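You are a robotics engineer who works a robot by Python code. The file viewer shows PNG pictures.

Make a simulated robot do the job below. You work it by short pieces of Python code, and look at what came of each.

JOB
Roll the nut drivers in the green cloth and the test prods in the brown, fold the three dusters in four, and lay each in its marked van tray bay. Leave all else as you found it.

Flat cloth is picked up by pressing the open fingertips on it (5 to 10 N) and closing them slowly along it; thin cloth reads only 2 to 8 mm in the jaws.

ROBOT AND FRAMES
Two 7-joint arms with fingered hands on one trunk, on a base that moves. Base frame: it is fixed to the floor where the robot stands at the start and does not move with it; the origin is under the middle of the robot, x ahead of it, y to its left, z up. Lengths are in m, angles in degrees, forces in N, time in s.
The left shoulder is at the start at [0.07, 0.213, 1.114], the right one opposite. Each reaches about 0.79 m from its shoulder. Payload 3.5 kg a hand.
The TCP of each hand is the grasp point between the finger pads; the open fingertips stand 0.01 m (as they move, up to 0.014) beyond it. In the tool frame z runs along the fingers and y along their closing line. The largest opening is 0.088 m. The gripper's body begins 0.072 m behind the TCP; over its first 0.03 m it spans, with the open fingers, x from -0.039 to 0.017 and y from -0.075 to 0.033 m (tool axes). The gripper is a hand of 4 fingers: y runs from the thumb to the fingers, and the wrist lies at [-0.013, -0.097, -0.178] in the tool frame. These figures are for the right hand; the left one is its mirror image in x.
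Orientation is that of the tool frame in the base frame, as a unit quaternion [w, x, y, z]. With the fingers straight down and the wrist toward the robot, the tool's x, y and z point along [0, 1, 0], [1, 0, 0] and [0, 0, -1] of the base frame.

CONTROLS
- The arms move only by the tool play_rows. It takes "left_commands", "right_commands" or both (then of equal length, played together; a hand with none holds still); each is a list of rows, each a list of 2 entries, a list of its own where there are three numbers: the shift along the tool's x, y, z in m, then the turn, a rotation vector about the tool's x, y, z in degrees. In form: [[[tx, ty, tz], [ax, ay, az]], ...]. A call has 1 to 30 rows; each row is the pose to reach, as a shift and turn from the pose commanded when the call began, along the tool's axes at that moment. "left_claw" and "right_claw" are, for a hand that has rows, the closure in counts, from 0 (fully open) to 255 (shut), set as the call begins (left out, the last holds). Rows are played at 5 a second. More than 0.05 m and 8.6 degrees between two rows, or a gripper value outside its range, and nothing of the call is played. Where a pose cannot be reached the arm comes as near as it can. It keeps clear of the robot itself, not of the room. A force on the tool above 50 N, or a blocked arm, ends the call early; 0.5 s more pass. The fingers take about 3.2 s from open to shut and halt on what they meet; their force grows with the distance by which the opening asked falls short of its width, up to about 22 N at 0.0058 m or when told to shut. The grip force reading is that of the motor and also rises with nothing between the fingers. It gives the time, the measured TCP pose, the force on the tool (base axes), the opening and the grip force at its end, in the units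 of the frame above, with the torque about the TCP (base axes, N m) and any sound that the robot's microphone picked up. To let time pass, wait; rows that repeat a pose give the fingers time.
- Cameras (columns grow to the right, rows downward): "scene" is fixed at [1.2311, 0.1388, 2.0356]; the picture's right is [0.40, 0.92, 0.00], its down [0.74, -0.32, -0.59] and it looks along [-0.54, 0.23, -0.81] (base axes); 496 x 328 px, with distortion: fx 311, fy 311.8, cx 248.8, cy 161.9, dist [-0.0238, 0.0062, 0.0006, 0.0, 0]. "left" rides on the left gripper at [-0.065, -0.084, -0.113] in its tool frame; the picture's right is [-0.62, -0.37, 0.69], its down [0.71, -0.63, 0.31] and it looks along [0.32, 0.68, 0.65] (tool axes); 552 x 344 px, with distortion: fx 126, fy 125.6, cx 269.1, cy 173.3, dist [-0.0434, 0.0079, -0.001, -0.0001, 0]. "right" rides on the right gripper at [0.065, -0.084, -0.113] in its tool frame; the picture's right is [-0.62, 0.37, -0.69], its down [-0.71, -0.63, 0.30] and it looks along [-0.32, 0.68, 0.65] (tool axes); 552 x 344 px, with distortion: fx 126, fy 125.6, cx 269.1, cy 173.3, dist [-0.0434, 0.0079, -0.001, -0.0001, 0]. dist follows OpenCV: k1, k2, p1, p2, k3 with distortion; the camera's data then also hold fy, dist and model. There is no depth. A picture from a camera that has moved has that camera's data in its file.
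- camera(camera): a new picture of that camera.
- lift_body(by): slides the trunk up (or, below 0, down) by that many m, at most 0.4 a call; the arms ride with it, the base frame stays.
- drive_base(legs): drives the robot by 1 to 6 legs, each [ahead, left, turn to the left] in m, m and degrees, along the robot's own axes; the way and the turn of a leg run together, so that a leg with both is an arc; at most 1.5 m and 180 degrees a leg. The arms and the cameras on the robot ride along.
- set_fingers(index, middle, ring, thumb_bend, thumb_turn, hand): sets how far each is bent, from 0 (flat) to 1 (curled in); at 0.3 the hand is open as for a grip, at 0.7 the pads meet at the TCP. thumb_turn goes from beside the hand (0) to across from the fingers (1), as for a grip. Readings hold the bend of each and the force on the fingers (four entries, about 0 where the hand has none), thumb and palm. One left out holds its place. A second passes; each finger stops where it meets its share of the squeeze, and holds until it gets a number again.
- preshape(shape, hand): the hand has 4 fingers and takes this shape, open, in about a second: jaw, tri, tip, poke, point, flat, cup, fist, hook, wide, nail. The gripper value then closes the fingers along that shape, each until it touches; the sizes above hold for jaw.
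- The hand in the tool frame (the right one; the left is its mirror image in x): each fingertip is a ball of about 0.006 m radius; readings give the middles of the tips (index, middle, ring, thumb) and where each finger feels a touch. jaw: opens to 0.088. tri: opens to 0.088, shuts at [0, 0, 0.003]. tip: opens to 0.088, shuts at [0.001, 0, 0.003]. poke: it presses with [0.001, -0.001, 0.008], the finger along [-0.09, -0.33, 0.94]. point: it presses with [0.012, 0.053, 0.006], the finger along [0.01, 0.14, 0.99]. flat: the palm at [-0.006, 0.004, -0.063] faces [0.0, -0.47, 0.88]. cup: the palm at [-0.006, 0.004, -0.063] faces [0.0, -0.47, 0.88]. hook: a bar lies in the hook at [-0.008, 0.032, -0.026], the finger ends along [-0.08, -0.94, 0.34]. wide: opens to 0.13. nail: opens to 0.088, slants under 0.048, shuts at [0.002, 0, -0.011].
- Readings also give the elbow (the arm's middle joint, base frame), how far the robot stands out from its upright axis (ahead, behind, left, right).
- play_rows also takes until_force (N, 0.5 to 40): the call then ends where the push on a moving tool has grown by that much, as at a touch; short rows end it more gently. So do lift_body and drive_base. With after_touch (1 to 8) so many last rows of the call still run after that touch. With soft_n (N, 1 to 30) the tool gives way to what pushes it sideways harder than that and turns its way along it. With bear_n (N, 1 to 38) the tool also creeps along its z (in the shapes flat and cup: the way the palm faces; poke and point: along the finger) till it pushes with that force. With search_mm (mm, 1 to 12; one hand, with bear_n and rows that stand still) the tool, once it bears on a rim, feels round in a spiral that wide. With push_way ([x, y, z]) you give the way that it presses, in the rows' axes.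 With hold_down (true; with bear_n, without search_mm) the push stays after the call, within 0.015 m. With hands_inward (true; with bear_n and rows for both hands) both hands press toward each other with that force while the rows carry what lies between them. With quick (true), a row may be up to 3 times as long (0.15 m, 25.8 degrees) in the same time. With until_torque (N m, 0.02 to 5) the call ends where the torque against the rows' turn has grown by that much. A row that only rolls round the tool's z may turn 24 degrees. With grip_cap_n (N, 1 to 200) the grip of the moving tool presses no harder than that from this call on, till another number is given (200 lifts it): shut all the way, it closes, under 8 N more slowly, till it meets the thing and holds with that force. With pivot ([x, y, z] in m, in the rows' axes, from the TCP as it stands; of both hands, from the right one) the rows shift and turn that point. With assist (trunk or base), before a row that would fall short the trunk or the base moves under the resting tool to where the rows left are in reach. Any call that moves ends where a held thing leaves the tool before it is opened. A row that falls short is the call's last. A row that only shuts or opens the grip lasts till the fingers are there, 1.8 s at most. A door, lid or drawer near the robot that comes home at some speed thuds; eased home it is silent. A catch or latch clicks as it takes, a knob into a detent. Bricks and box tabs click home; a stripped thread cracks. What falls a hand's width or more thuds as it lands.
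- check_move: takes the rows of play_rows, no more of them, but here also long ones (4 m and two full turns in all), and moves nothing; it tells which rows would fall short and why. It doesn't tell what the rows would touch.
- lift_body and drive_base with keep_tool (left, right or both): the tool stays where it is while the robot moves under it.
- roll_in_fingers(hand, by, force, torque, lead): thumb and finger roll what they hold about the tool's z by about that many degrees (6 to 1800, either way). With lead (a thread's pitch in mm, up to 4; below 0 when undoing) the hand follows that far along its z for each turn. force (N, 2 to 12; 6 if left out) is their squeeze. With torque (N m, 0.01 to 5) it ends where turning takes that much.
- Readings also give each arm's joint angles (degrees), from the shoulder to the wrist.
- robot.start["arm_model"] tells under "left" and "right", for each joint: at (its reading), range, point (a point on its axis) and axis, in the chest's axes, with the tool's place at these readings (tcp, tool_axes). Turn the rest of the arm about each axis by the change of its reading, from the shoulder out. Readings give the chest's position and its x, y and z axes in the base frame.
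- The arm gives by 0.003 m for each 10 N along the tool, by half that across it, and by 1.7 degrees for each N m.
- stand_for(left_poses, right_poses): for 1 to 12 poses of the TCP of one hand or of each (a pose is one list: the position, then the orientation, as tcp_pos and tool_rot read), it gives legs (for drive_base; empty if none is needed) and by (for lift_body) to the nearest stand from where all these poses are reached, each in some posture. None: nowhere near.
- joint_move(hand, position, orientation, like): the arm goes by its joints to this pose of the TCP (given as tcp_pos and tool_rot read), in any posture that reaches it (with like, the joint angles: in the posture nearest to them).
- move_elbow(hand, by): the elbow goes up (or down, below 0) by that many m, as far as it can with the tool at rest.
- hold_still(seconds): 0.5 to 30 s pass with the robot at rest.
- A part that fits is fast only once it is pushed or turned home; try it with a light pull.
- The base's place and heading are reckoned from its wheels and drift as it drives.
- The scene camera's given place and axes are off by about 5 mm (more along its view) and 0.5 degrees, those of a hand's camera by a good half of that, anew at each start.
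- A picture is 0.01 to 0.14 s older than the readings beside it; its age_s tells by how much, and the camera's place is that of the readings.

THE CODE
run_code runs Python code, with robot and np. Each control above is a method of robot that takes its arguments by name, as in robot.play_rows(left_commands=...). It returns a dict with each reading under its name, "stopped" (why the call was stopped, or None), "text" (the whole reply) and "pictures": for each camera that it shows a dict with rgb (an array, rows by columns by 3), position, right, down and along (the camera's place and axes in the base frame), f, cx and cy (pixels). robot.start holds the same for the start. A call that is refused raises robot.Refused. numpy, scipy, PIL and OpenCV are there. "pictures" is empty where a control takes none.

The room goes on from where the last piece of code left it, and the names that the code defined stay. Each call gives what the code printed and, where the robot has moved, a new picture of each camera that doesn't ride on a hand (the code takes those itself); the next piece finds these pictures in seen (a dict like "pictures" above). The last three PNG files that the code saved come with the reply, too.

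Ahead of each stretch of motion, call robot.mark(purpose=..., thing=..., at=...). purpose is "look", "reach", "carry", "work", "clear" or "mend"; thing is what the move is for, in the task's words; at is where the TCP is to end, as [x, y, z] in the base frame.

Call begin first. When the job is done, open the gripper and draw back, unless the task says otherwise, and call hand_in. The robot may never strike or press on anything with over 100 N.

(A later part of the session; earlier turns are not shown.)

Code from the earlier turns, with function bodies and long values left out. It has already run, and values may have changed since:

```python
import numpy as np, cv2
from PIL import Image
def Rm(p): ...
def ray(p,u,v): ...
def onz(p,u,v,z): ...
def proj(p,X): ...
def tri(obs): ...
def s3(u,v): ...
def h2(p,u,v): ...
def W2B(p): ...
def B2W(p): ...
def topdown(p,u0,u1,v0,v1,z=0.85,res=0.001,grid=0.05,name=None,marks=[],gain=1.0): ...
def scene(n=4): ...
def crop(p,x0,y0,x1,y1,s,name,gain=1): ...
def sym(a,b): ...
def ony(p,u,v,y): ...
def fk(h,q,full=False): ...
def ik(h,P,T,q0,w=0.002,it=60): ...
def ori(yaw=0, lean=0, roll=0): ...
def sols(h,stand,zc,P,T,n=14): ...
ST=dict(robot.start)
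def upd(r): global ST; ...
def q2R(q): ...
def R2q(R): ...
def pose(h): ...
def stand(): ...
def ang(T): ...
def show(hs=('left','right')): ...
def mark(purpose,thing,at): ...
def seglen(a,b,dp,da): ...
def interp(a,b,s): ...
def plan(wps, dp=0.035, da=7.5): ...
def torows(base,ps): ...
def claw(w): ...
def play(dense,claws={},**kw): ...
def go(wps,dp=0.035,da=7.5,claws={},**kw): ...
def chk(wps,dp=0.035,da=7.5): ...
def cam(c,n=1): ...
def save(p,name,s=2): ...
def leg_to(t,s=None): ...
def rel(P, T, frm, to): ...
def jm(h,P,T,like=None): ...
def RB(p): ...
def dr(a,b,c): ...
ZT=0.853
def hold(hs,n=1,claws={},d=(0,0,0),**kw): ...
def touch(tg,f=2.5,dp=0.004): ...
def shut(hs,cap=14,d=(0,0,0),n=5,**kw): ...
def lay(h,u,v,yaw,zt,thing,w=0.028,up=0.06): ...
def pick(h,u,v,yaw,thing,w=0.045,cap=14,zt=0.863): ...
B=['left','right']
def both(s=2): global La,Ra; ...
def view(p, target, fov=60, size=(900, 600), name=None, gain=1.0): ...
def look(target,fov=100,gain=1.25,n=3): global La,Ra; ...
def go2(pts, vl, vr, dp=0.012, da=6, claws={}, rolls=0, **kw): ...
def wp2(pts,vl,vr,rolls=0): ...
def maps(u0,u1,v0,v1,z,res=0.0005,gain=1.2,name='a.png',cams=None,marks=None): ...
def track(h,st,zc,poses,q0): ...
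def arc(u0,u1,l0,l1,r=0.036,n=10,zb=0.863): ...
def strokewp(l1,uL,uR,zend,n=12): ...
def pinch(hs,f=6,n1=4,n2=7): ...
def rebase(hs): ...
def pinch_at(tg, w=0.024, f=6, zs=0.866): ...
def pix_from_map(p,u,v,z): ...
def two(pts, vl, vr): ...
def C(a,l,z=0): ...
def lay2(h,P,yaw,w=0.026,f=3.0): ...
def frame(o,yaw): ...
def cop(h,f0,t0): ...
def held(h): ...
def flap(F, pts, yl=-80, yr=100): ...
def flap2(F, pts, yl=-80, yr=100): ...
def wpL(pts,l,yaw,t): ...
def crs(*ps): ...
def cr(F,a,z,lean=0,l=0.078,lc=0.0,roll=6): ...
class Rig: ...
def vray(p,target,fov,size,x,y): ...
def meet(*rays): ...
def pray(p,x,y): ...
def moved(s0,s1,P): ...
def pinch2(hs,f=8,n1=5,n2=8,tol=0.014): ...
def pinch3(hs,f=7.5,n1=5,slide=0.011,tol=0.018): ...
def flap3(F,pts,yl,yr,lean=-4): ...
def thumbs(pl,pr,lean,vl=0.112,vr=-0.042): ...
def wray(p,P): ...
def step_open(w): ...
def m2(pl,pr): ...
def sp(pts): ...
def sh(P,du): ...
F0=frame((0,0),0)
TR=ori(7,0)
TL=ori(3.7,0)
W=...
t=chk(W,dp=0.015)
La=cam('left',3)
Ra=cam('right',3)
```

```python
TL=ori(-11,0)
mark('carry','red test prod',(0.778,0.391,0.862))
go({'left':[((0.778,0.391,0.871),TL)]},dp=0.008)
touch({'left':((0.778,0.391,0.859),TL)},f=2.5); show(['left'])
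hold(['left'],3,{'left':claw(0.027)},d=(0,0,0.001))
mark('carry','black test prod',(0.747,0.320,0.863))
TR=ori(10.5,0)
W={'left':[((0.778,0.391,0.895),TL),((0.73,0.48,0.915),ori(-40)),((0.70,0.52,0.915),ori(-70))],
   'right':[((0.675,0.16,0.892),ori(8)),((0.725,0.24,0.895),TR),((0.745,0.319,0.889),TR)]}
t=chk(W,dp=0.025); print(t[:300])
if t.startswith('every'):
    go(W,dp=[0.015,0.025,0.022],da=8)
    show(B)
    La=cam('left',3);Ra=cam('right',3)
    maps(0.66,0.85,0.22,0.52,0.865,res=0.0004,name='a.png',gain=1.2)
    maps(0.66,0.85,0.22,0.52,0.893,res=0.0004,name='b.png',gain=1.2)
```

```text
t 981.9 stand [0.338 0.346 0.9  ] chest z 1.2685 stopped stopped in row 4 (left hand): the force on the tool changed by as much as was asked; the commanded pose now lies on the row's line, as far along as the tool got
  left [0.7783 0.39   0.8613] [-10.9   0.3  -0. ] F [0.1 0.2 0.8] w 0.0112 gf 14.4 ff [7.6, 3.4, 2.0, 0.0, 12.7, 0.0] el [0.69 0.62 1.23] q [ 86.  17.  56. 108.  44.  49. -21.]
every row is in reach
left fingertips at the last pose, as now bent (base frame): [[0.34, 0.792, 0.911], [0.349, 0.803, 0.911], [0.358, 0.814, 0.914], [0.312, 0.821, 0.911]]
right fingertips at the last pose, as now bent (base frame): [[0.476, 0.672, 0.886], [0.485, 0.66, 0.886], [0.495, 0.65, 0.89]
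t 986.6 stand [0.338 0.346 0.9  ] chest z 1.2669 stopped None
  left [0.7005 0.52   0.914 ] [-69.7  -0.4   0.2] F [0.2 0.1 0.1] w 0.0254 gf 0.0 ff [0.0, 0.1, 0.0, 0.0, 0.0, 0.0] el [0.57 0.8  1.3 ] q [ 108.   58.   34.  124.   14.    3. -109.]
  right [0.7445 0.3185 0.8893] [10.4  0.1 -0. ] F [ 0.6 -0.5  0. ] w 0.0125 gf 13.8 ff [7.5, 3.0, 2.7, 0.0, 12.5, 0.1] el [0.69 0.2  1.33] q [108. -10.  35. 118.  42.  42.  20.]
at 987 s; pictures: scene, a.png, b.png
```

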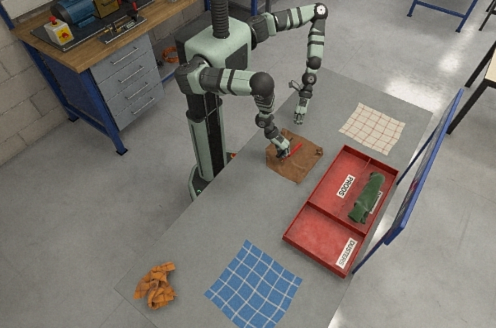

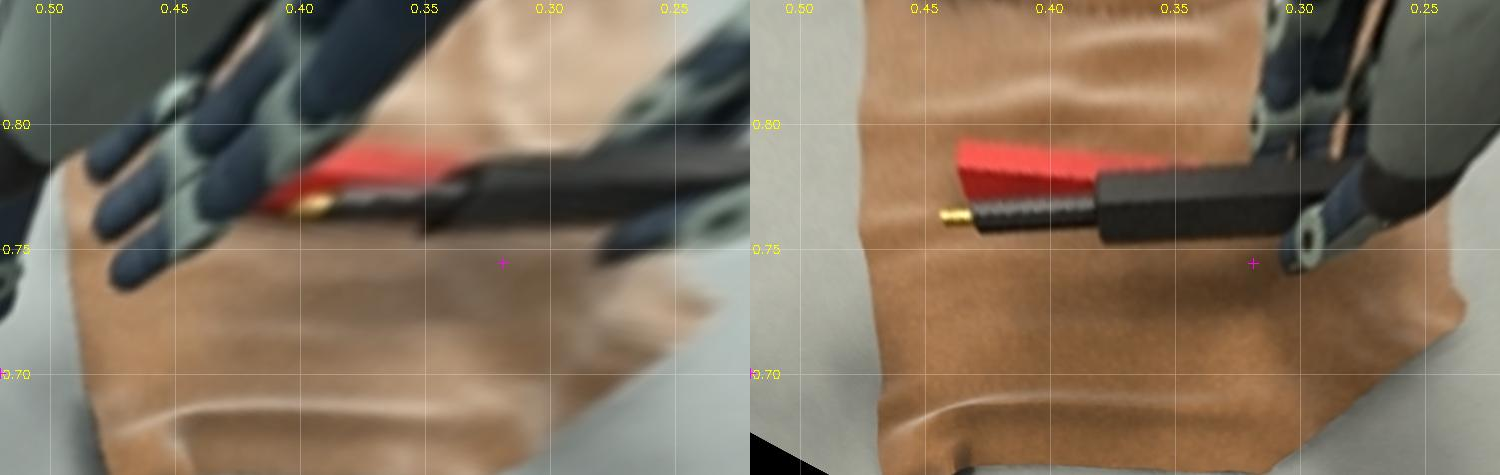

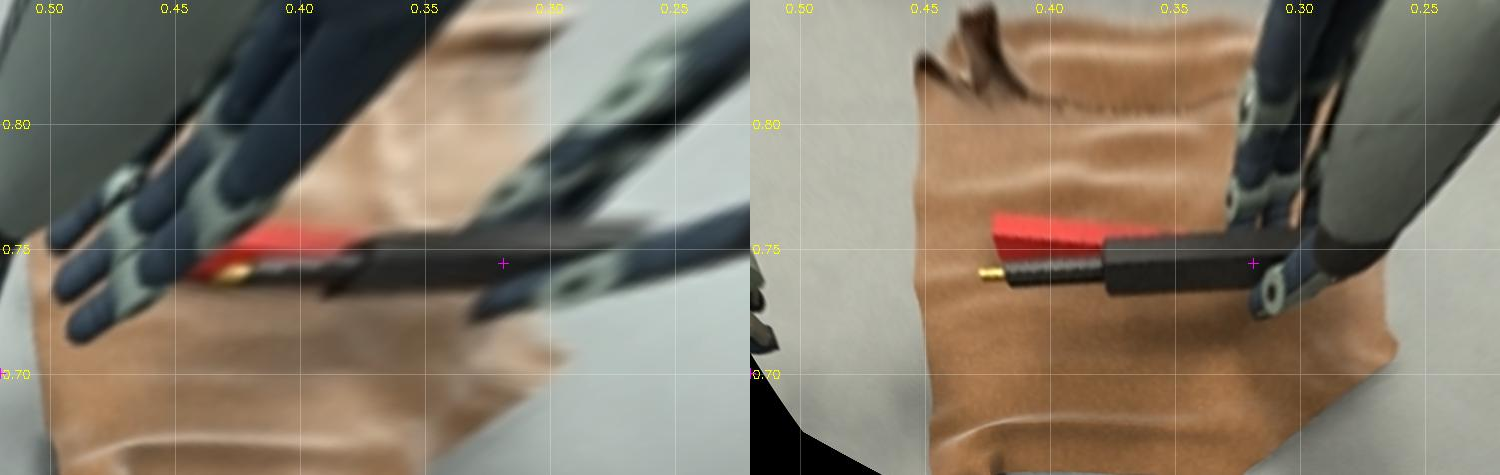

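```python
TR=ori(5,0)
go({'right':[((0.7405,0.315,0.873),TR)]},dp=0.008,da=4)
touch({'right':((0.7405,0.315,0.860),TR)},f=2.5); show(['right'])
hold(['right'],3,{'right':claw(0.026)},d=(-0.001,0,0.001))
mark('reach','brown cloth',(0.68,0.38,0.866))
W={'right':[((0.739,0.315,0.895),TR),((0.70,0.29,0.91),ori(45)),((0.683,0.30,0.90),ori(88))],'left':[((0.698,0.515,0.914),ori(-72)),((0.69,0.49,0.91),ori(-80)),((0.678,0.46,0.90),ori(-88,0.5))]}
t=chk(W,dp=0.025); print(t[:400])
go({h:W[h][:1] for h in B},dp=0.012)
show(B)
La=cam('left',3);Ra=cam('right',3)
maps(0.64,0.85,0.21,0.52,0.864,res=0.0004,name='a.png',gain=1.2)
```

```text
t 989.5 stand [0.338 0.346 0.9  ] chest z 1.268 stopped stopped in row 4 (right hand): the force on the tool changed by as much as was asked; the commanded pose now lies on the row's line, as far along as the tool got
  right [0.7411 0.3152 0.8622] [ 5.  -0.1 -0.1] F [ 0.1 -0.2  0.9] w 0.0122 gf 13.7 ff [8.4, 4.8, 1.0, 0.0, 12.4, 0.0] el [0.69 0.21 1.3 ] q [101. -11.  35. 113.  49.  43.  27.]
every row is in reach
left fingertips at the last pose, as now bent (base frame): [[0.346, 0.726, 0.897], [0.359, 0.733, 0.897], [0.37, 0.741, 0.9], [0.329, 0.762, 0.897]]
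right fingertips at the last pose, as now bent (base frame): [[0.414, 0.625, 0.897], [0.426, 0.632, 0.897], [0.439, 0.638, 0.9], [0.437, 0.593, 0.898]]
t 991.6 stand [0.338 0.346 0.9  ] chest z 1.268 stopped None
  left [0.6981 0.515  0.9142] [-71.8   0.1  -0.2] F [0.  0.2 0.3] w 0.0254 gf 0.0 ff [0.0, 0.0, 0.1, 0.0, 0.0, 0.1] el [0.58 0.79 1.3 ] q [ 107.   56.   34.  124.   14.    2. -109.]
  right [0.7389 0.3148 0.895 ] [ 5.  -0.3  0.2] F [ 0.5 -0.1  0.5] w 0.0264 gf 0.2 ff [0.0, 0.0, 0.1, 0.1, 0.0, 0.1] el [0.69 0.2  1.33] q [106. -10.  38. 119.  52.  42.  30.]
at 992 s; pictures: scene, a.png
```

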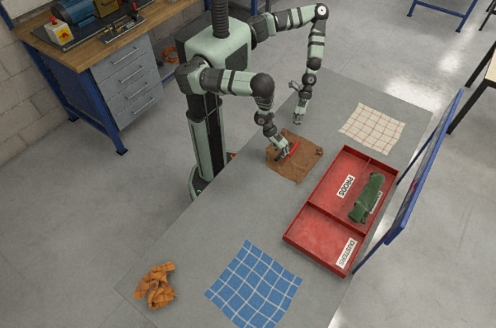

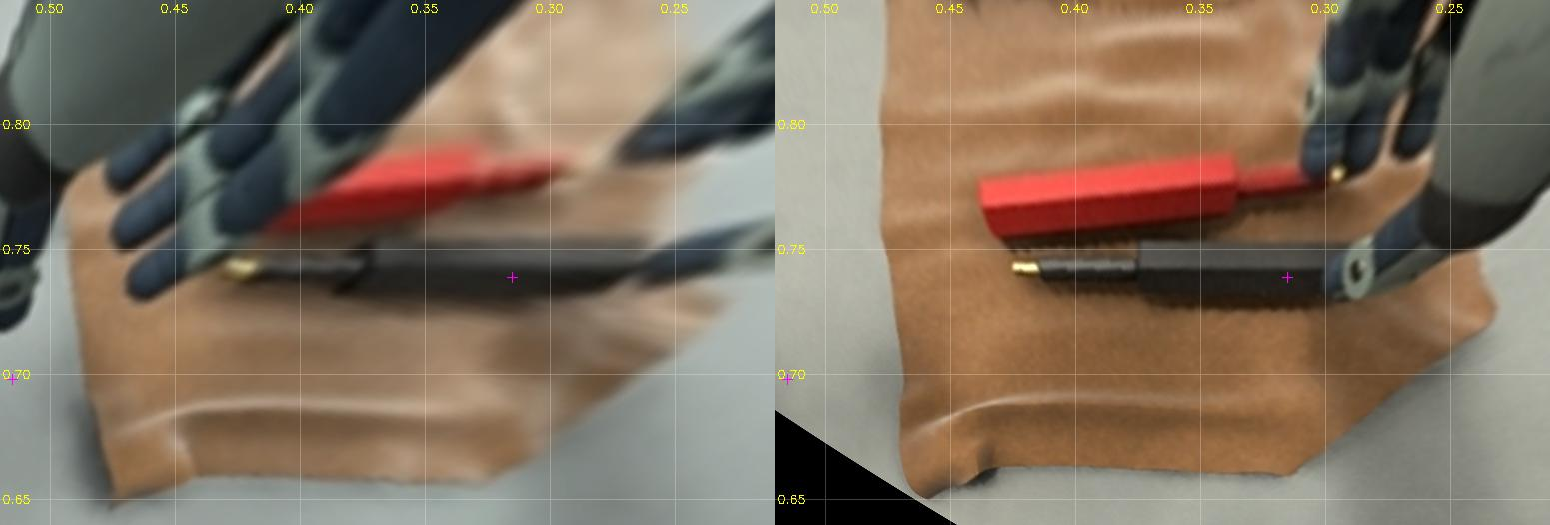

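```python
mark('work','test prods',(0.751,0.344,0.866))
TR=ori(2,0)
go({'right':[((0.758,0.344,0.895),TR)]},dp=0.004,claws={'right':claw(0.072)})
go({'right':[((0.758,0.344,0.8665),TR)]},dp=0.008,until_force=2.5); show(['right'])
go({'right':[((0.7505,0.344,0.8665),TR)]},dp=0.0015,claws={'right':claw(0.042)},grip_cap_n=5)
show(['right'])
La=cam('left',3);Ra=cam('right',3)
maps(0.64,0.85,0.21,0.52,0.864,res=0.0004,name='a.png',gain=1.2)
```

```text
t 995.5 stand [0.338 0.346 0.9  ] chest z 1.2687 stopped None
  right [0.7579 0.3431 0.8665] [ 2.  -0.2  0.1] F [ 0.6 -0.5  0.1] w 0.0726 gf 0.0 ff [0.0, 0.0, 0.1, 0.0, 0.0, 0.0] el [0.69 0.21 1.29] q [ 98. -12.  41. 106.  54.  39.  27.]
t 997.0 stand [0.338 0.346 0.9  ] chest z 1.2687 stopped None
  right [0.7505 0.3443 0.8663] [ 1.9 -0.2  0.1] F [ 0.6 -0.4  0.3] w 0.0409 gf 0.0 ff [0.3, 0.0, 0.1, 0.0, 0.0, 0.0] el [0.69 0.22 1.29] q [ 98. -12.  41. 107.  56.  39.  29.]
at 997 s; pictures: scene, a.png
```

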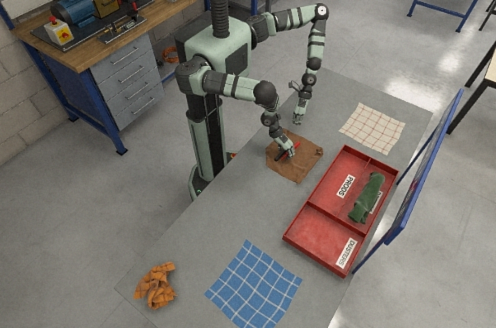

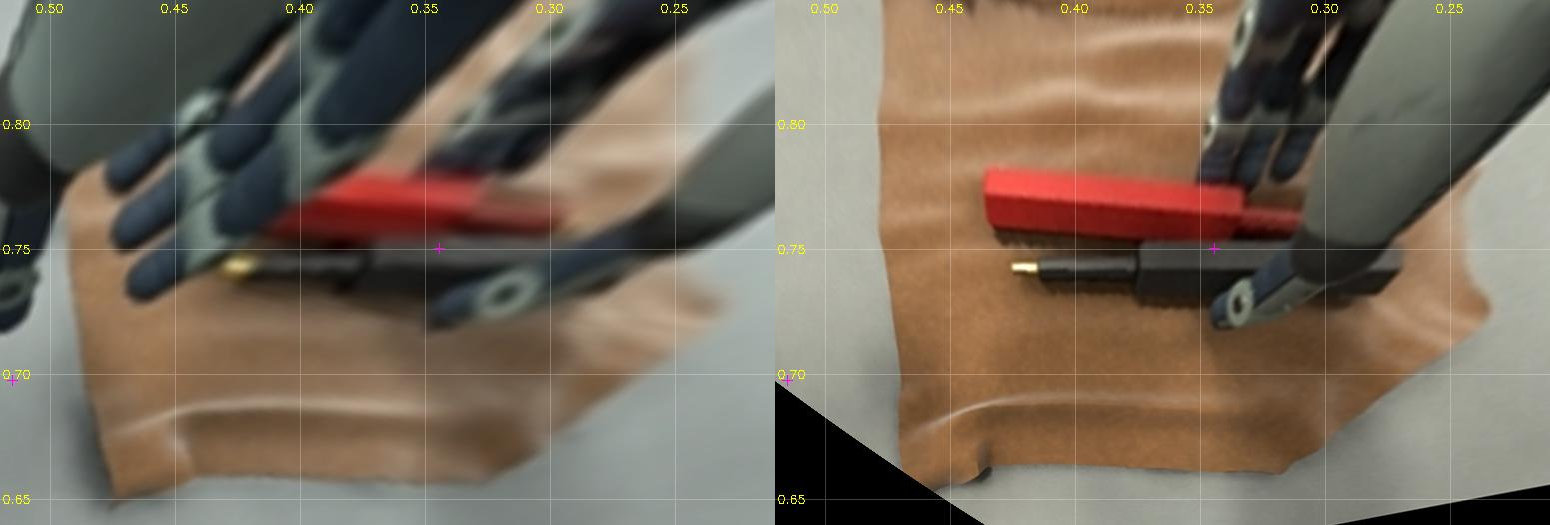

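```python
go({'right':[((0.765,0.345,0.8665),TR)]},dp=0.004)
mark('reach','brown cloth',(0.683,0.375,0.866))
W={'right':[((0.765,0.345,0.895),TR),((0.715,0.30,0.91),ori(50)),((0.69,0.298,0.897),ori(104))],'left':[((0.696,0.512,0.914),ori(-73)),((0.69,0.49,0.91),ori(-80)),((0.676,0.448,0.897),ori(-90,0.5))]}
t=chk(W,dp=0.025); print(t[:300])
if t.startswith('every'):
    hold(['right'],1,{'right':claw(0.05)})
    go({h:W[h][:1] for h in B},dp=0.012)
    go({h:W[h][1:] for h in B},dp=0.025,da=8,claws={'right':claw(0.032),'left':claw(0.032)})
    show(B)
    La=cam('left',3);Ra=cam('right',3);Sa=cam('scene',3)
    maps(0.62,0.85,0.21,0.52,0.856,res=0.0004,name='a.png',gain=1.2)
    maps(0.62,0.85,0.21,0.52,0.865,res=0.0004,name='b.png',gain=1.2)
```

```text
every row is in reach
left fingertips at the last pose, as now bent (base frame): [[0.35, 0.715, 0.894], [0.362, 0.721, 0.894], [0.374, 0.729, 0.897], [0.334, 0.751, 0.894]]
right fingertips at the last pose, as now bent (base frame): [[0.412, 0.628, 0.893], [0.422, 0.638, 0.894], [0.431, 0.648, 0.8
t 1003.4 stand [0.338 0.346 0.9  ] chest z 1.2679 stopped None
  left [0.6763 0.4479 0.8975] [-89.7   0.5   0. ] F [0.1 0.  0.2] w 0.03 gf 0.0 ff [0.1, 0.1, 0.1, 0.0, 0.1, 0.1] el [0.64 0.74 1.29] q [ 101.   41.   38.  121.   12.   -0. -114.]
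  right [0.69   0.297  0.8972] [104.2  -0.2  -0.2] F [ 0.4 -0.3  0.4] w 0.032 gf 0.1 ff [0.1, 0.1, 0.0, 0.1, 0.1, 0.2] el [0.69 0.1  1.35] q [ 111.    7.   14.  112.  -21.   -8. -103.]
at 1003 s; pictures: scene, a.png, b.png
```

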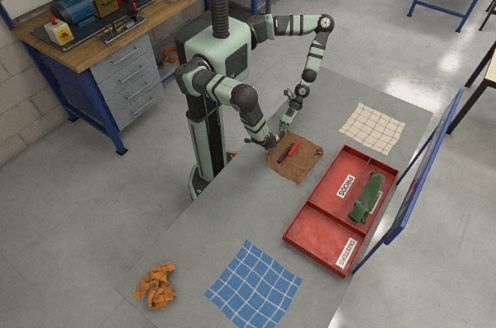

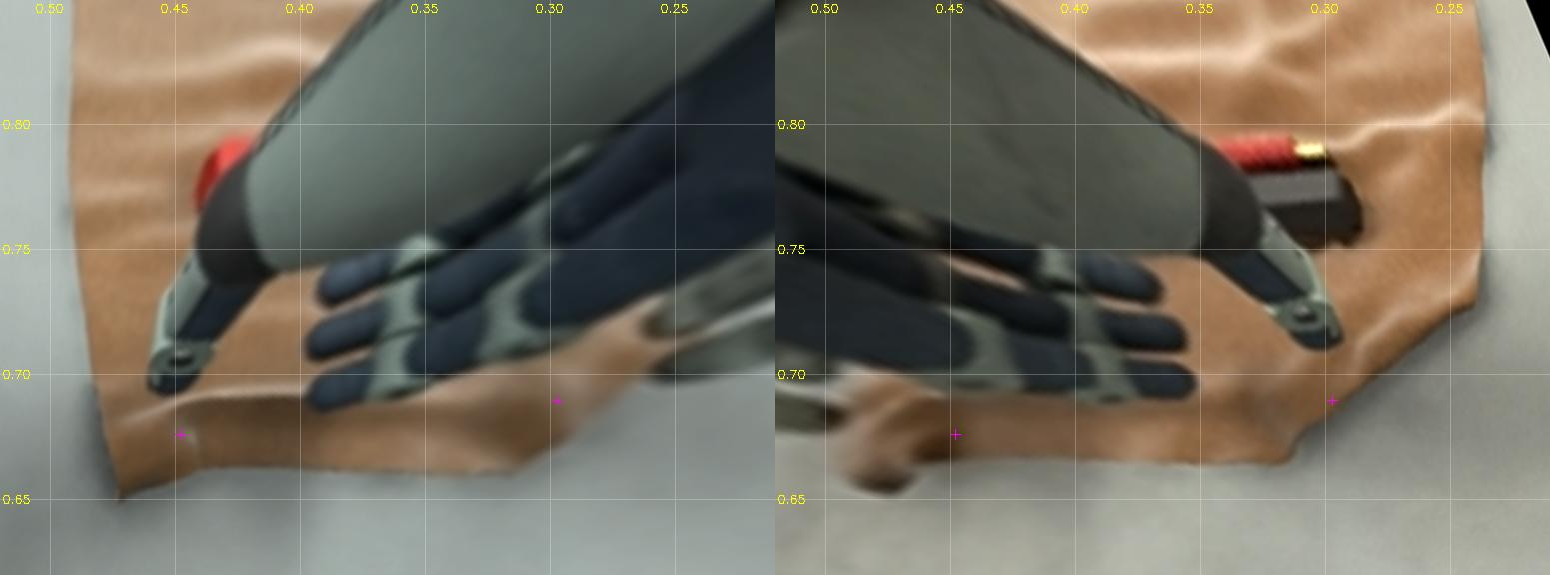

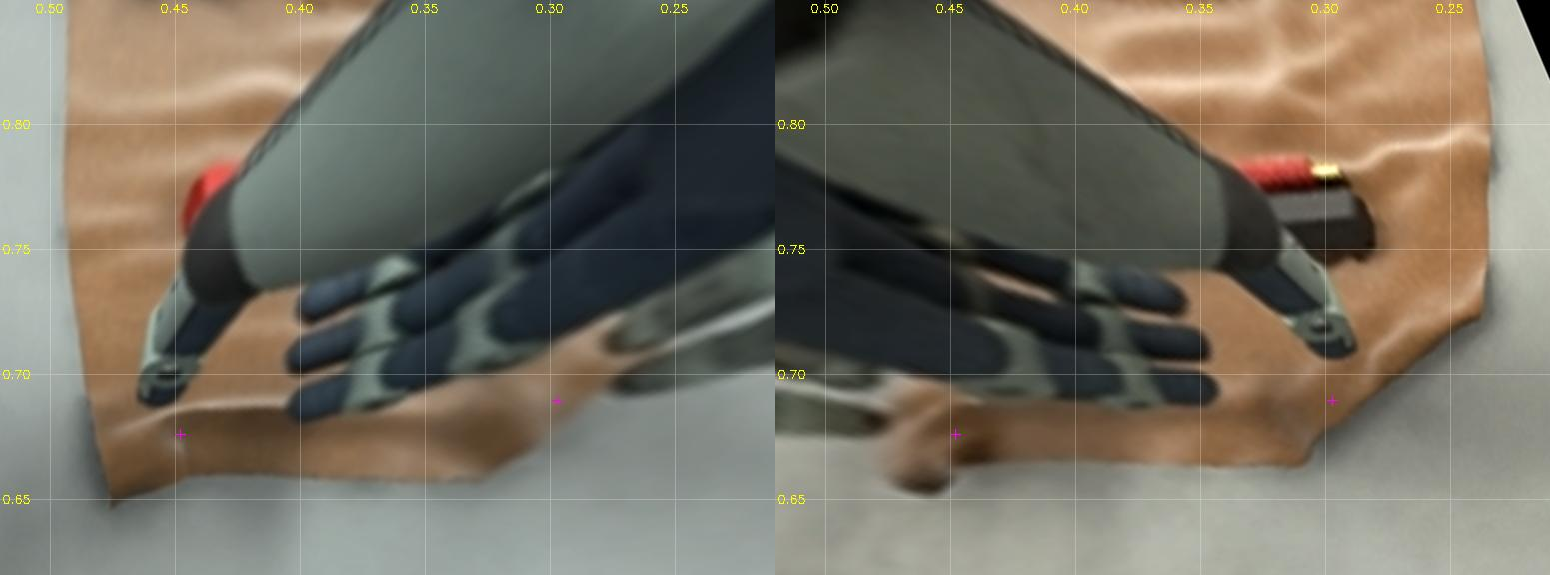

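```python
TL=ori(-90,0.6);TR=ori(112,0)
go({'left':[((0.676,0.447,0.878),TL),((0.676,0.447,0.8655),TL)],'right':[((0.692,0.308,0.89),TR),((0.692,0.312,0.884),TR)]},dp=[0.02,0.012])
g=pinch2(['left']); show(B)
La=cam('left',2);Ra=cam('right',3)
maps(0.62,0.85,0.21,0.52,0.857,res=0.0004,name='a.png',gain=1.2)
```

```text
cop {'left': (array([-1. , -0.5, -6.8]), array([0.0046, 0.0181]))}
cop {'left': (array([-0.5, -0.4, -5.5]), array([ 0.0064, -0.0193]))}
gap {'left': 0.0102}
t 1011.2 stand [0.338 0.346 0.9  ] chest z 1.2687 stopped None
  left [0.6768 0.4458 0.8615] [-90.3   0.5   0.4] F [ 0.8 -0.4  7.9] w 0.0 gf 20.0 ff [0.0, 0.0, 0.0, 0.0, 0.0, 0.0] el [0.65 0.73 1.27] q [  95.   38.   37.  116.    8.    0. -117.]
  right [0.6922 0.3122 0.8842] [ 1.117e+02 -1.000e-01  2.000e-01] F [ 0.5 -0.5  0.2] w 0.032 gf 0.2 ff [0.0, 0.0, 0.1, 0.1, 0.1, 0.0] el [0.7  0.12 1.33] q [ 108.    4.   16.  106.  -19.  -14. -105.]
at 1011 s; pictures: scene, a.png
```

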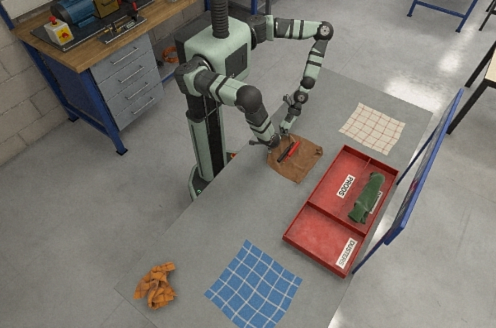

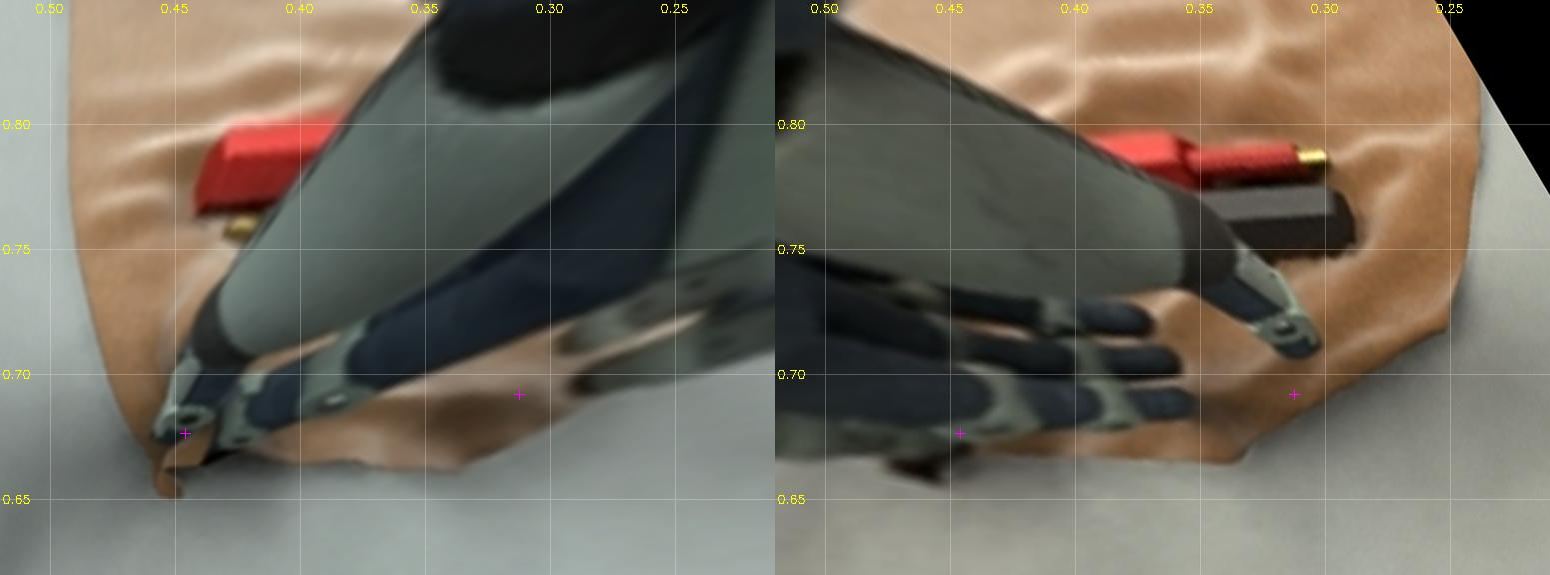

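```python
TR=ori(116,0)
W={'right':[((0.698,0.314,0.876),TR),((0.698,0.314,0.8665),TR)],'left':[((0.677,0.440,0.866),TL),((0.677,0.436,0.868),TL)]}
t=chk(W,dp=0.01); print(t[:300])
if not t.startswith('every'): W={'right':W['right']}
go(W,dp=[0.006,0.008],claws={'right':claw(0.036)})
g=pinch2(['right']); show(B); print(held('left'))
La=cam('left',2);Ra=cam('right',3)
maps(0.62,0.85,0.21,0.52,0.857,res=0.0004,name='a.png',gain=1.2)
```

```text
every row is in reach
left fingertips at the last pose, as now bent (base frame): [[0.346, 0.719, 0.86], [0.355, 0.725, 0.86], [0.369, 0.738, 0.863], [0.345, 0.731, 0.862]]
right fingertips at the last pose, as now bent (base frame): [[0.412, 0.639, 0.863], [0.419, 0.651, 0.863], [0.427, 0.662, 0.86
cop {'right': (array([ 0.2, -1. , -7.2]), array([ 0.002 , -0.0134]))}
gap {'right': 0.0075}
t 1018.0 stand [0.338 0.346 0.9  ] chest z 1.2687 stopped None
  left [0.6751 0.4372 0.8645] [-89.7   0.6  -0.4] F [ 0.2 -1.   0.2] w 0.0 gf 19.3 ff [0.0, 0.0, 0.0, 0.0, 0.1, 0.0] el [0.65 0.72 1.27] q [  95.   36.   37.  116.    8.    1. -115.]
  right [0.698  0.3153 0.8631] [116.1  -0.2  -0.4] F [0.6 0.2 8.6] w 0.0 gf 19.5 ff [0.0, 0.1, 0.1, 0.0, 0.0, 0.0] el [0.7  0.13 1.31] q [ 104.    2.   15.  100.  -20.  -17. -108.]
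0.0102
at 1018 s; pictures: scene, a.png
```

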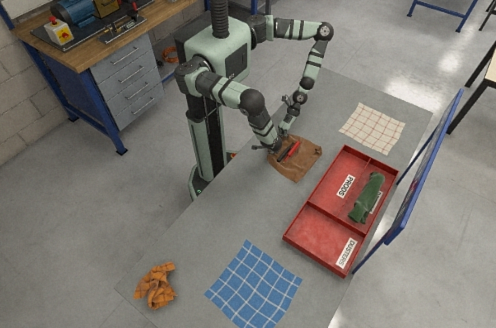

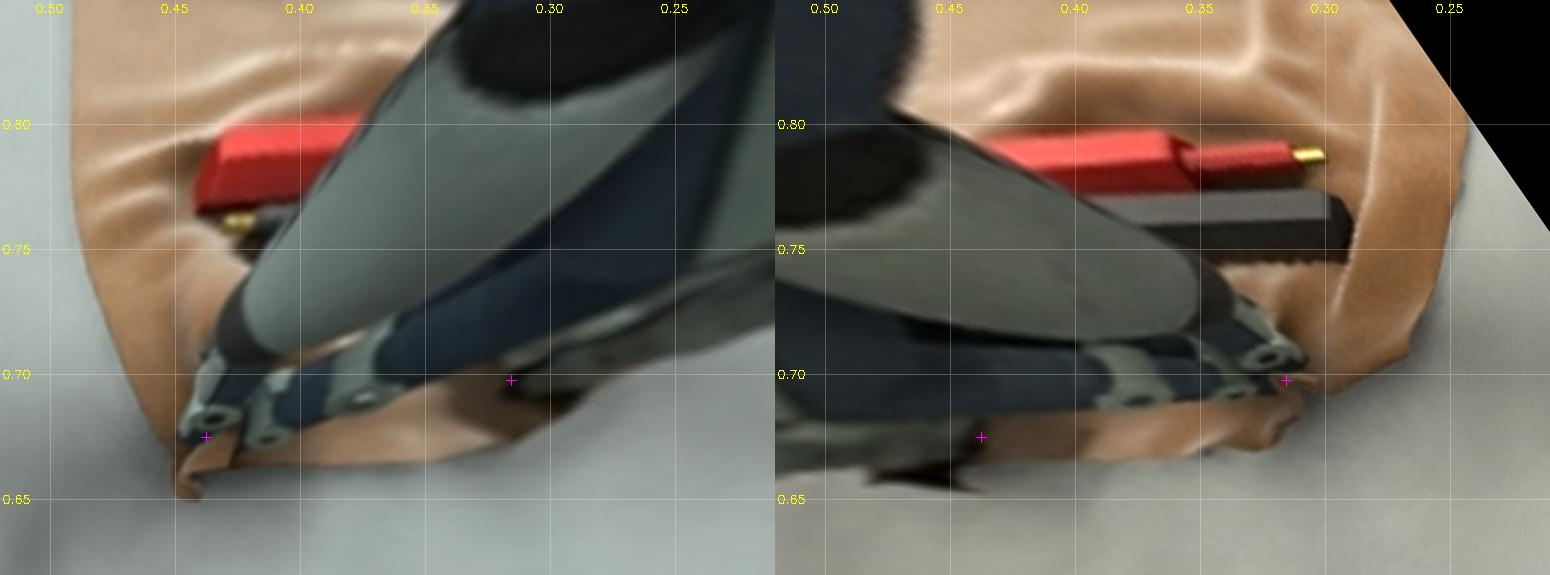

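```python
mark('work','brown cloth',(0.72,0.375,0.89))
W={'left':[((0.674,0.438,0.869),TL),((0.630,0.438,0.869),TL),((0.636,0.438,0.886),F0.tilt(TL,3))],
   'right':[((0.697,0.314,0.870),TR),((0.653,0.314,0.870),TR),((0.657,0.314,0.885),F0.tilt(TR,3))]}
t=chk(W,dp=0.01); print(t[:300])
if t.startswith('every'):
    go(W,dp=[0.005,0.009,0.008])
    show(B); print(held('left'),held('right'))
    La=cam('left',2);Ra=cam('right',3);Sa=cam('scene',4)
    maps(0.58,0.81,0.21,0.52,0.864,res=0.0004,name='a.png',gain=1.2)
    topdown(Sa,0.56,0.92,0.16,0.52,z=ZT+0.008,res=0.0005,name='b.png',gain=1.2)
```

```text
every row is in reach
left fingertips at the last pose, as now bent (base frame): [[0.312, 0.7, 0.882], [0.322, 0.705, 0.882], [0.335, 0.718, 0.885], [0.311, 0.712, 0.883]]
right fingertips at the last pose, as now bent (base frame): [[0.395, 0.605, 0.879], [0.403, 0.616, 0.877], [0.412, 0.628, 0.88
t 1020.5 stand [0.338 0.346 0.9  ] chest z 1.2686 stopped None
  left [0.6364 0.4381 0.8863] [-90.3   0.9  -2.8] F [ 0.4 -1.5  0.1] w 0.0 gf 20.1 ff [0.0, 0.0, 0.0, 0.1, 0.0, 0.0] el [0.64 0.73 1.28] q [  99.   38.   36.  125.   10.    4. -112.]
  right [0.6567 0.3131 0.8819] [116.   -0.8   2.7] F [0.6 1.2 0.2] w 0.0 gf 20.2 ff [0.1, 0.1, 0.0, 0.0, 0.1, 0.0] el [0.7  0.13 1.33] q [ 108.    2.   15.  110.  -20.  -14. -107.]
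0.0102 0.0087
at 1021 s; pictures: scene, a.png, b.png
```

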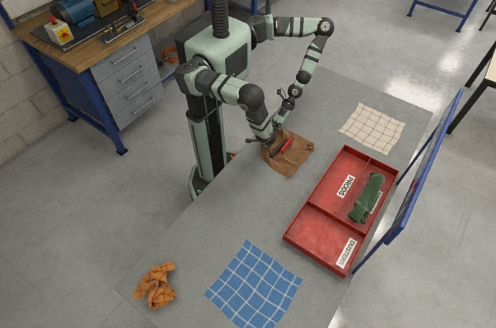

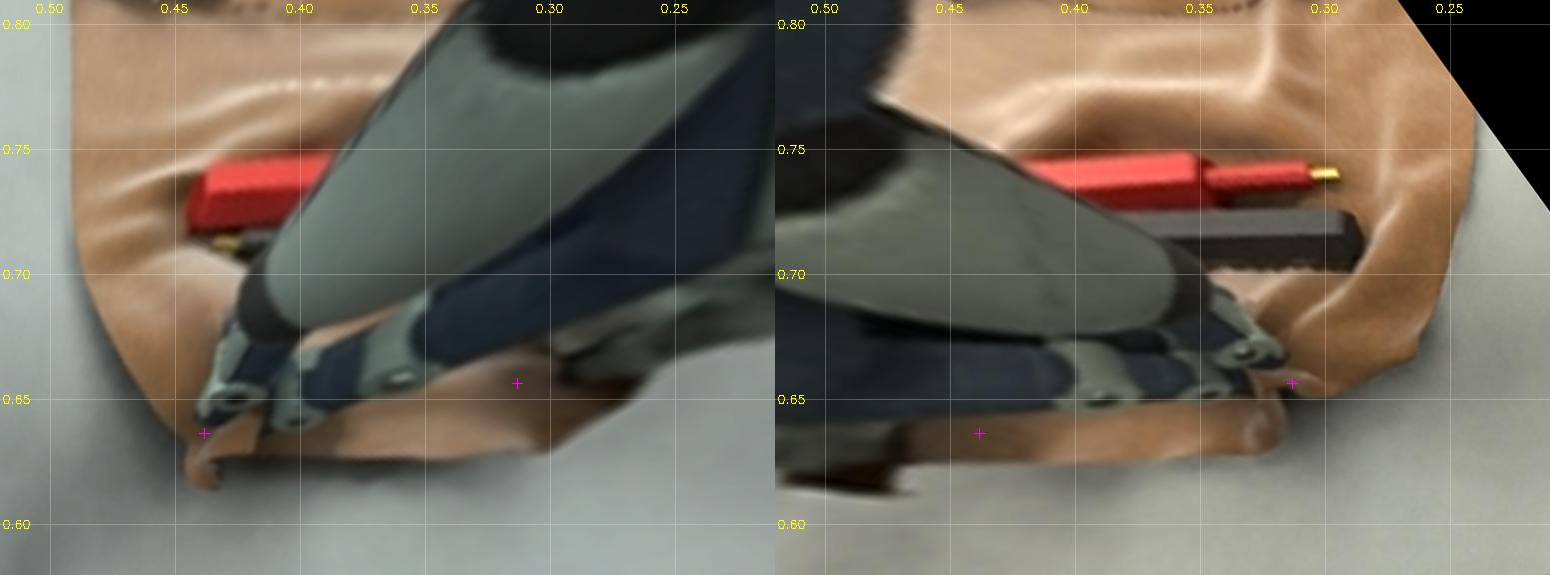

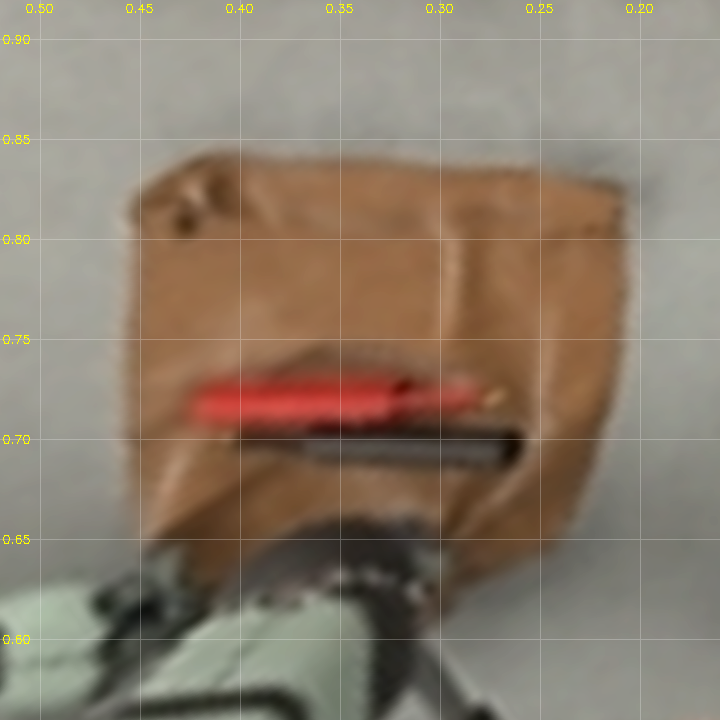

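```python
def f1(pts,yl=-90,yr=112):
    return {'left':[((ul,0.438,zl),F0.tilt(ori(yl),t)) for ul,zl,ur,zr,t in pts],'right':[((ur,0.316,zr),F0.tilt(ori(yr-(yr-98)*min(1,t/30)),t)) for ul,zl,ur,zr,t in pts]}
for tm in (35,45,55,65):
    pts=[(0.66,0.908,0.672,0.898,0.25*tm),(0.69,0.918,0.69,0.905,0.55*tm),(0.718,0.915,0.706,0.906,0.85*tm),(0.738,0.906,0.716,0.905,tm)]
    print(tm,chk(f1(pts),dp=0.01)[:330])
```

```text
35 every row is in reach
left fingertips at the last pose, as now bent (base frame): [[0.398, 0.752, 0.906], [0.406, 0.757, 0.899], [0.418, 0.769, 0.892], [0.396, 0.764, 0.904]]
right fingertips at the last pose, as now bent (base frame): [[0.442, 0.64, 0.905], [0.452, 0.646, 0.896], [0.462, 0.653, 0.891], [0.451, 0.637, 0.901]]
45 every row is in reach
left fingertips at the last pose, as now bent (base frame): [[0.398, 0.752, 0.907], [0.405, 0.756, 0.899], [0.416, 0.768, 0.889], [0.396, 0.764, 0.904]]
right fingertips at the last pose, as now bent (base frame): [[0.442, 0.64, 0.906], [0.45, 0.645, 0.896], [0.46, 0.652, 0.888], [0.45, 0.637, 0.901]]
55 every row is in reach
left fingertips at the last pose, as now bent (base frame): [[0.398, 0.752, 0.908], [0.404, 0.756, 0.899], [0.413, 0.766, 0.887], [0.396, 0.764, 0.905]]
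right fingertips at the last pose, as now bent (base frame): [[0.443, 0.64, 0.907], [0.449, 0.644, 0.895], [0.457, 0.65, 0.885], [0.45, 0.636, 0.902]]
65 left hand would fall short: row 13, 14 (row 13: the arm would meet the robot's body; short by 0.006 m and 3.0 degrees; the last pose is in reach with the trunk moved by -0.1 m; with assist the robot looks for a place from which the rows are in reach)
right hand would fall short: row 14 (row 14: the arm would meet the robot's bod
at 1021 s; pictures: scene
```

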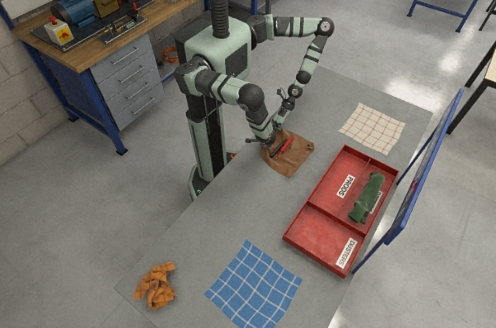

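```python
tm=55
pts=[(0.66,0.908,0.672,0.898,0.25*tm),(0.69,0.918,0.69,0.905,0.55*tm),(0.718,0.916,0.706,0.908,0.85*tm),(0.738,0.907,0.716,0.907,tm)]
go(f1(pts),dp=0.009,da=6)
show(B); print(held('left'),held('right'))
La=cam('left',3);Ra=cam('right',3);Sa=cam('scene',4)
Image.fromarray(np.concatenate([view(La,(0.72,0.41,0.875),80,(750,600),None,1.3),view(Ra,(0.72,0.32,0.875),80,(750,600),None,1.3)],1)).save('b.png')
maps(0.62,0.85,0.21,0.52,0.872,res=0.0004,name='a.png',gain=1.2)
```

```text
t 1024.6 stand [0.338 0.346 0.9  ] chest z 1.2673 stopped None
  left [0.7383 0.4388 0.9066] [-89.8   0.1 -55. ] F [-0.2 -1.4  0.3] w 0.0 gf 20.4 ff [0.0, 0.0, 0.0, 0.0, 0.1, 0.0] el [0.69 0.61 1.2 ] q [ 82.  13.  42.  52.  17. -82. -85.]
  right [0.717  0.3154 0.9064] [94.5 -6.7 55.1] F [3.6 1.5 0.8] w 0.0 gf 20.3 ff [0.0, 0.0, 0.0, 0.0, 0.0, 0.0] el [0.69 0.1  1.18] q [ 78.  10.  39.  54. -17. -80. -60.]
0.0108 0.0074
at 1025 s; pictures: scene, b.png, a.png
```

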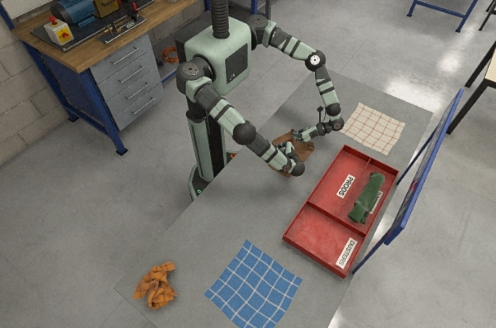

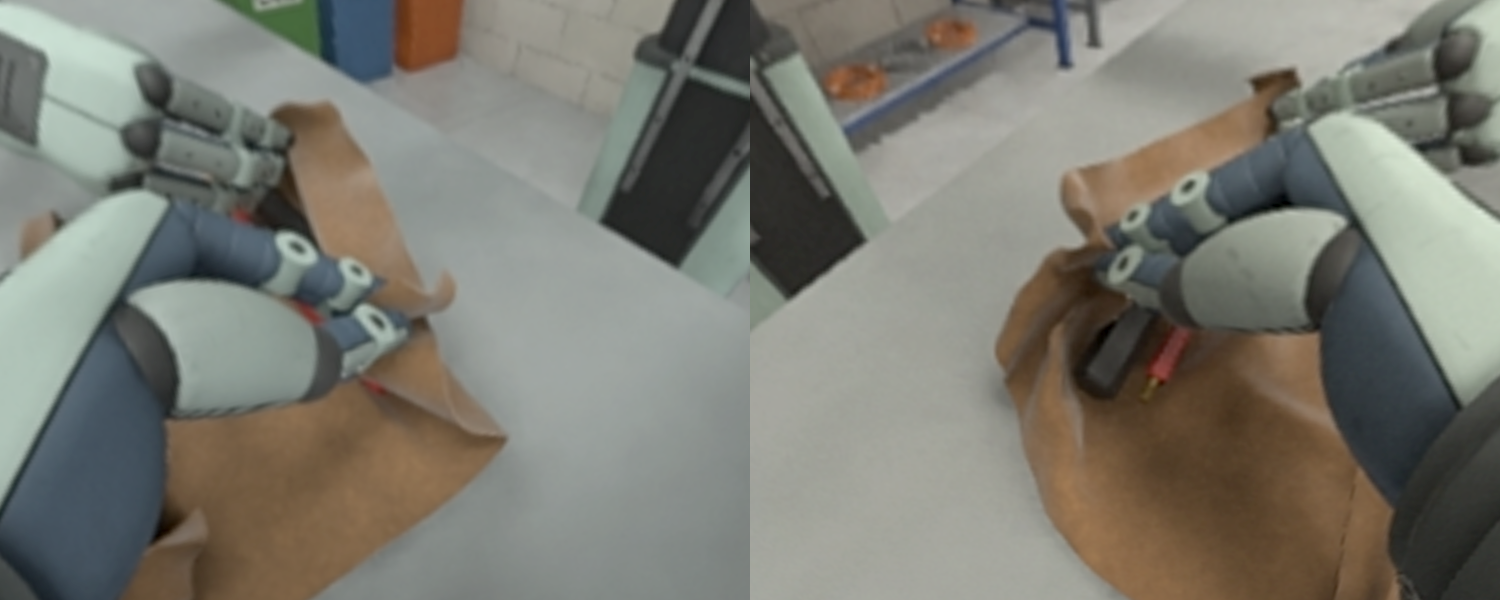

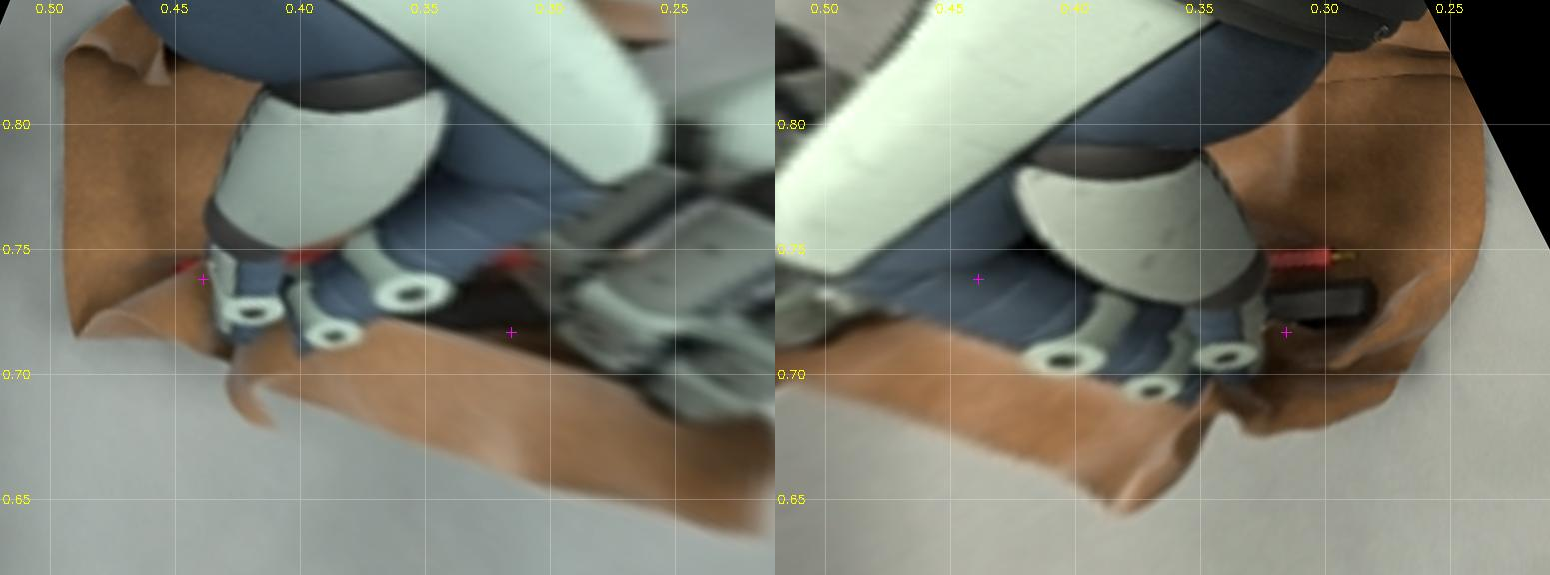

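```python
pts=[(0.752,0.906,0.738,0.907,53),(0.768,0.902,0.76,0.904,51)]
W=f1(pts)
for i in range(2): W['left'][i]=(W['left'][i][0]+[0,-0.002,0],W['left'][i][1])
t=chk(W,dp=0.01); print(t[:300])
if t.startswith('every'):
    go(W,dp=0.006,da=6)
    show(B); print(held('left'),held('right'))
    La=cam('left',3);Ra=cam('right',3);Sa=cam('scene',4)
    Image.fromarray(np.concatenate([view(La,(0.74,0.41,0.875),80,(750,600),None,1.3),view(Ra,(0.74,0.32,0.875),80,(750,600),None,1.3)],1)).save('b.png')
    maps(0.64,0.87,0.21,0.52,0.866,res=0.0004,name='a.png',gain=1.2)
```

```text
Traceback (most recent call last):
  File "code228", line 3, in <module>
    for i in range(2): W['left'][i]=(W['left'][i][0]+[0,-0.002,0],W['left'][i][1])
                                     ~~~~~~~~~~~~~~~^~~~~~~~~~~~~
TypeError: can only concatenate tuple (not "list") to tuple
at 1025 s; pictures: none, as the robot has not moved
```

```python
for i in range(2): W['left'][i]=(np.array(W['left'][i][0])+[0,-0.002,0],W['left'][i][1])
t=chk(W,dp=0.01); print(t[:300])
if t.startswith('every'):
    go(W,dp=0.006,da=6)
    show(B); print(held('left'),held('right'))
    La=cam('left',3);Ra=cam('right',3);Sa=cam('scene',4)
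    Image.fromarray(np.concatenate([view(La,(0.74,0.41,0.875),80,(750,600),None,1.3),view(Ra,(0.74,0.32,0.875),80,(750,600),None,1.3)],1)).save('b.png')
    maps(0.64,0.87,0.21,0.52,0.866,res=0.0004,name='a.png',gain=1.2)
```

```text
right hand would fall short: row 6 (row 6: the arm would meet the robot's body; short by 0.008 m and 1.0 degrees; the last pose is in reach with the trunk moved by -0.1 m; with assist the robot looks for a place from which the rows are in reach)
left fingertips at the last pose, as now bent (base fr
at 1025 s; pictures: scene
```

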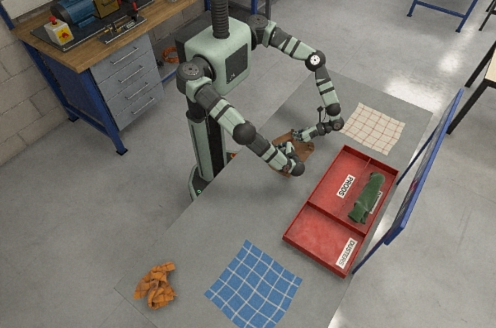

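```python
pts=[(0.752,0.906,0.738,0.906,50),(0.768,0.901,0.76,0.902,46)]
W=f1(pts)
t=chk(W,dp=0.01); print(t[:300])
if t.startswith('every'):
    go(W,dp=0.006,da=6)
    show(B); print(held('left'),held('right'))
    La=cam('left',3);Ra=cam('right',3);Sa=cam('scene',4)
    Image.fromarray(np.concatenate([view(La,(0.74,0.41,0.875),80,(750,600),None,1.3),view(Ra,(0.74,0.32,0.875),80,(750,600),None,1.3)],1)).save('b.png')
    maps(0.64,0.87,0.21,0.52,0.866,res=0.0004,name='a.png',gain=1.2)
```

```text
every row is in reach
left fingertips at the last pose, as now bent (base frame): [[0.424, 0.767, 0.902], [0.43, 0.771, 0.895], [0.441, 0.782, 0.884], [0.422, 0.779, 0.899]]
right fingertips at the last pose, as now bent (base frame): [[0.479, 0.662, 0.904], [0.487, 0.668, 0.893], [0.496, 0.675, 0.8
t 1027.5 stand [0.338 0.346 0.9  ] chest z 1.2673 stopped None
  left [0.7682 0.4382 0.9013] [-89.9  -0.2 -46. ] F [-0.2 -0.8  0.3] w 0.0 gf 20.1 ff [0.0, 0.0, 0.0, 0.0, 0.0, 0.0] el [0.69 0.61 1.21] q [ 83.  12.  41.  50.  14. -78. -88.]
  right [0.7595 0.3161 0.9021] [95.5 -5.8 45.9] F [2.9 0.8 1.1] w 0.0 gf 20.1 ff [0.0, 0.0, 0.0, 0.0, 0.0, 0.0] el [0.69 0.12 1.19] q [ 79.   7.  38.  45. -18. -80. -63.]
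0.0108 0.0074
at 1028 s; pictures: scene, b.png, a.png
```

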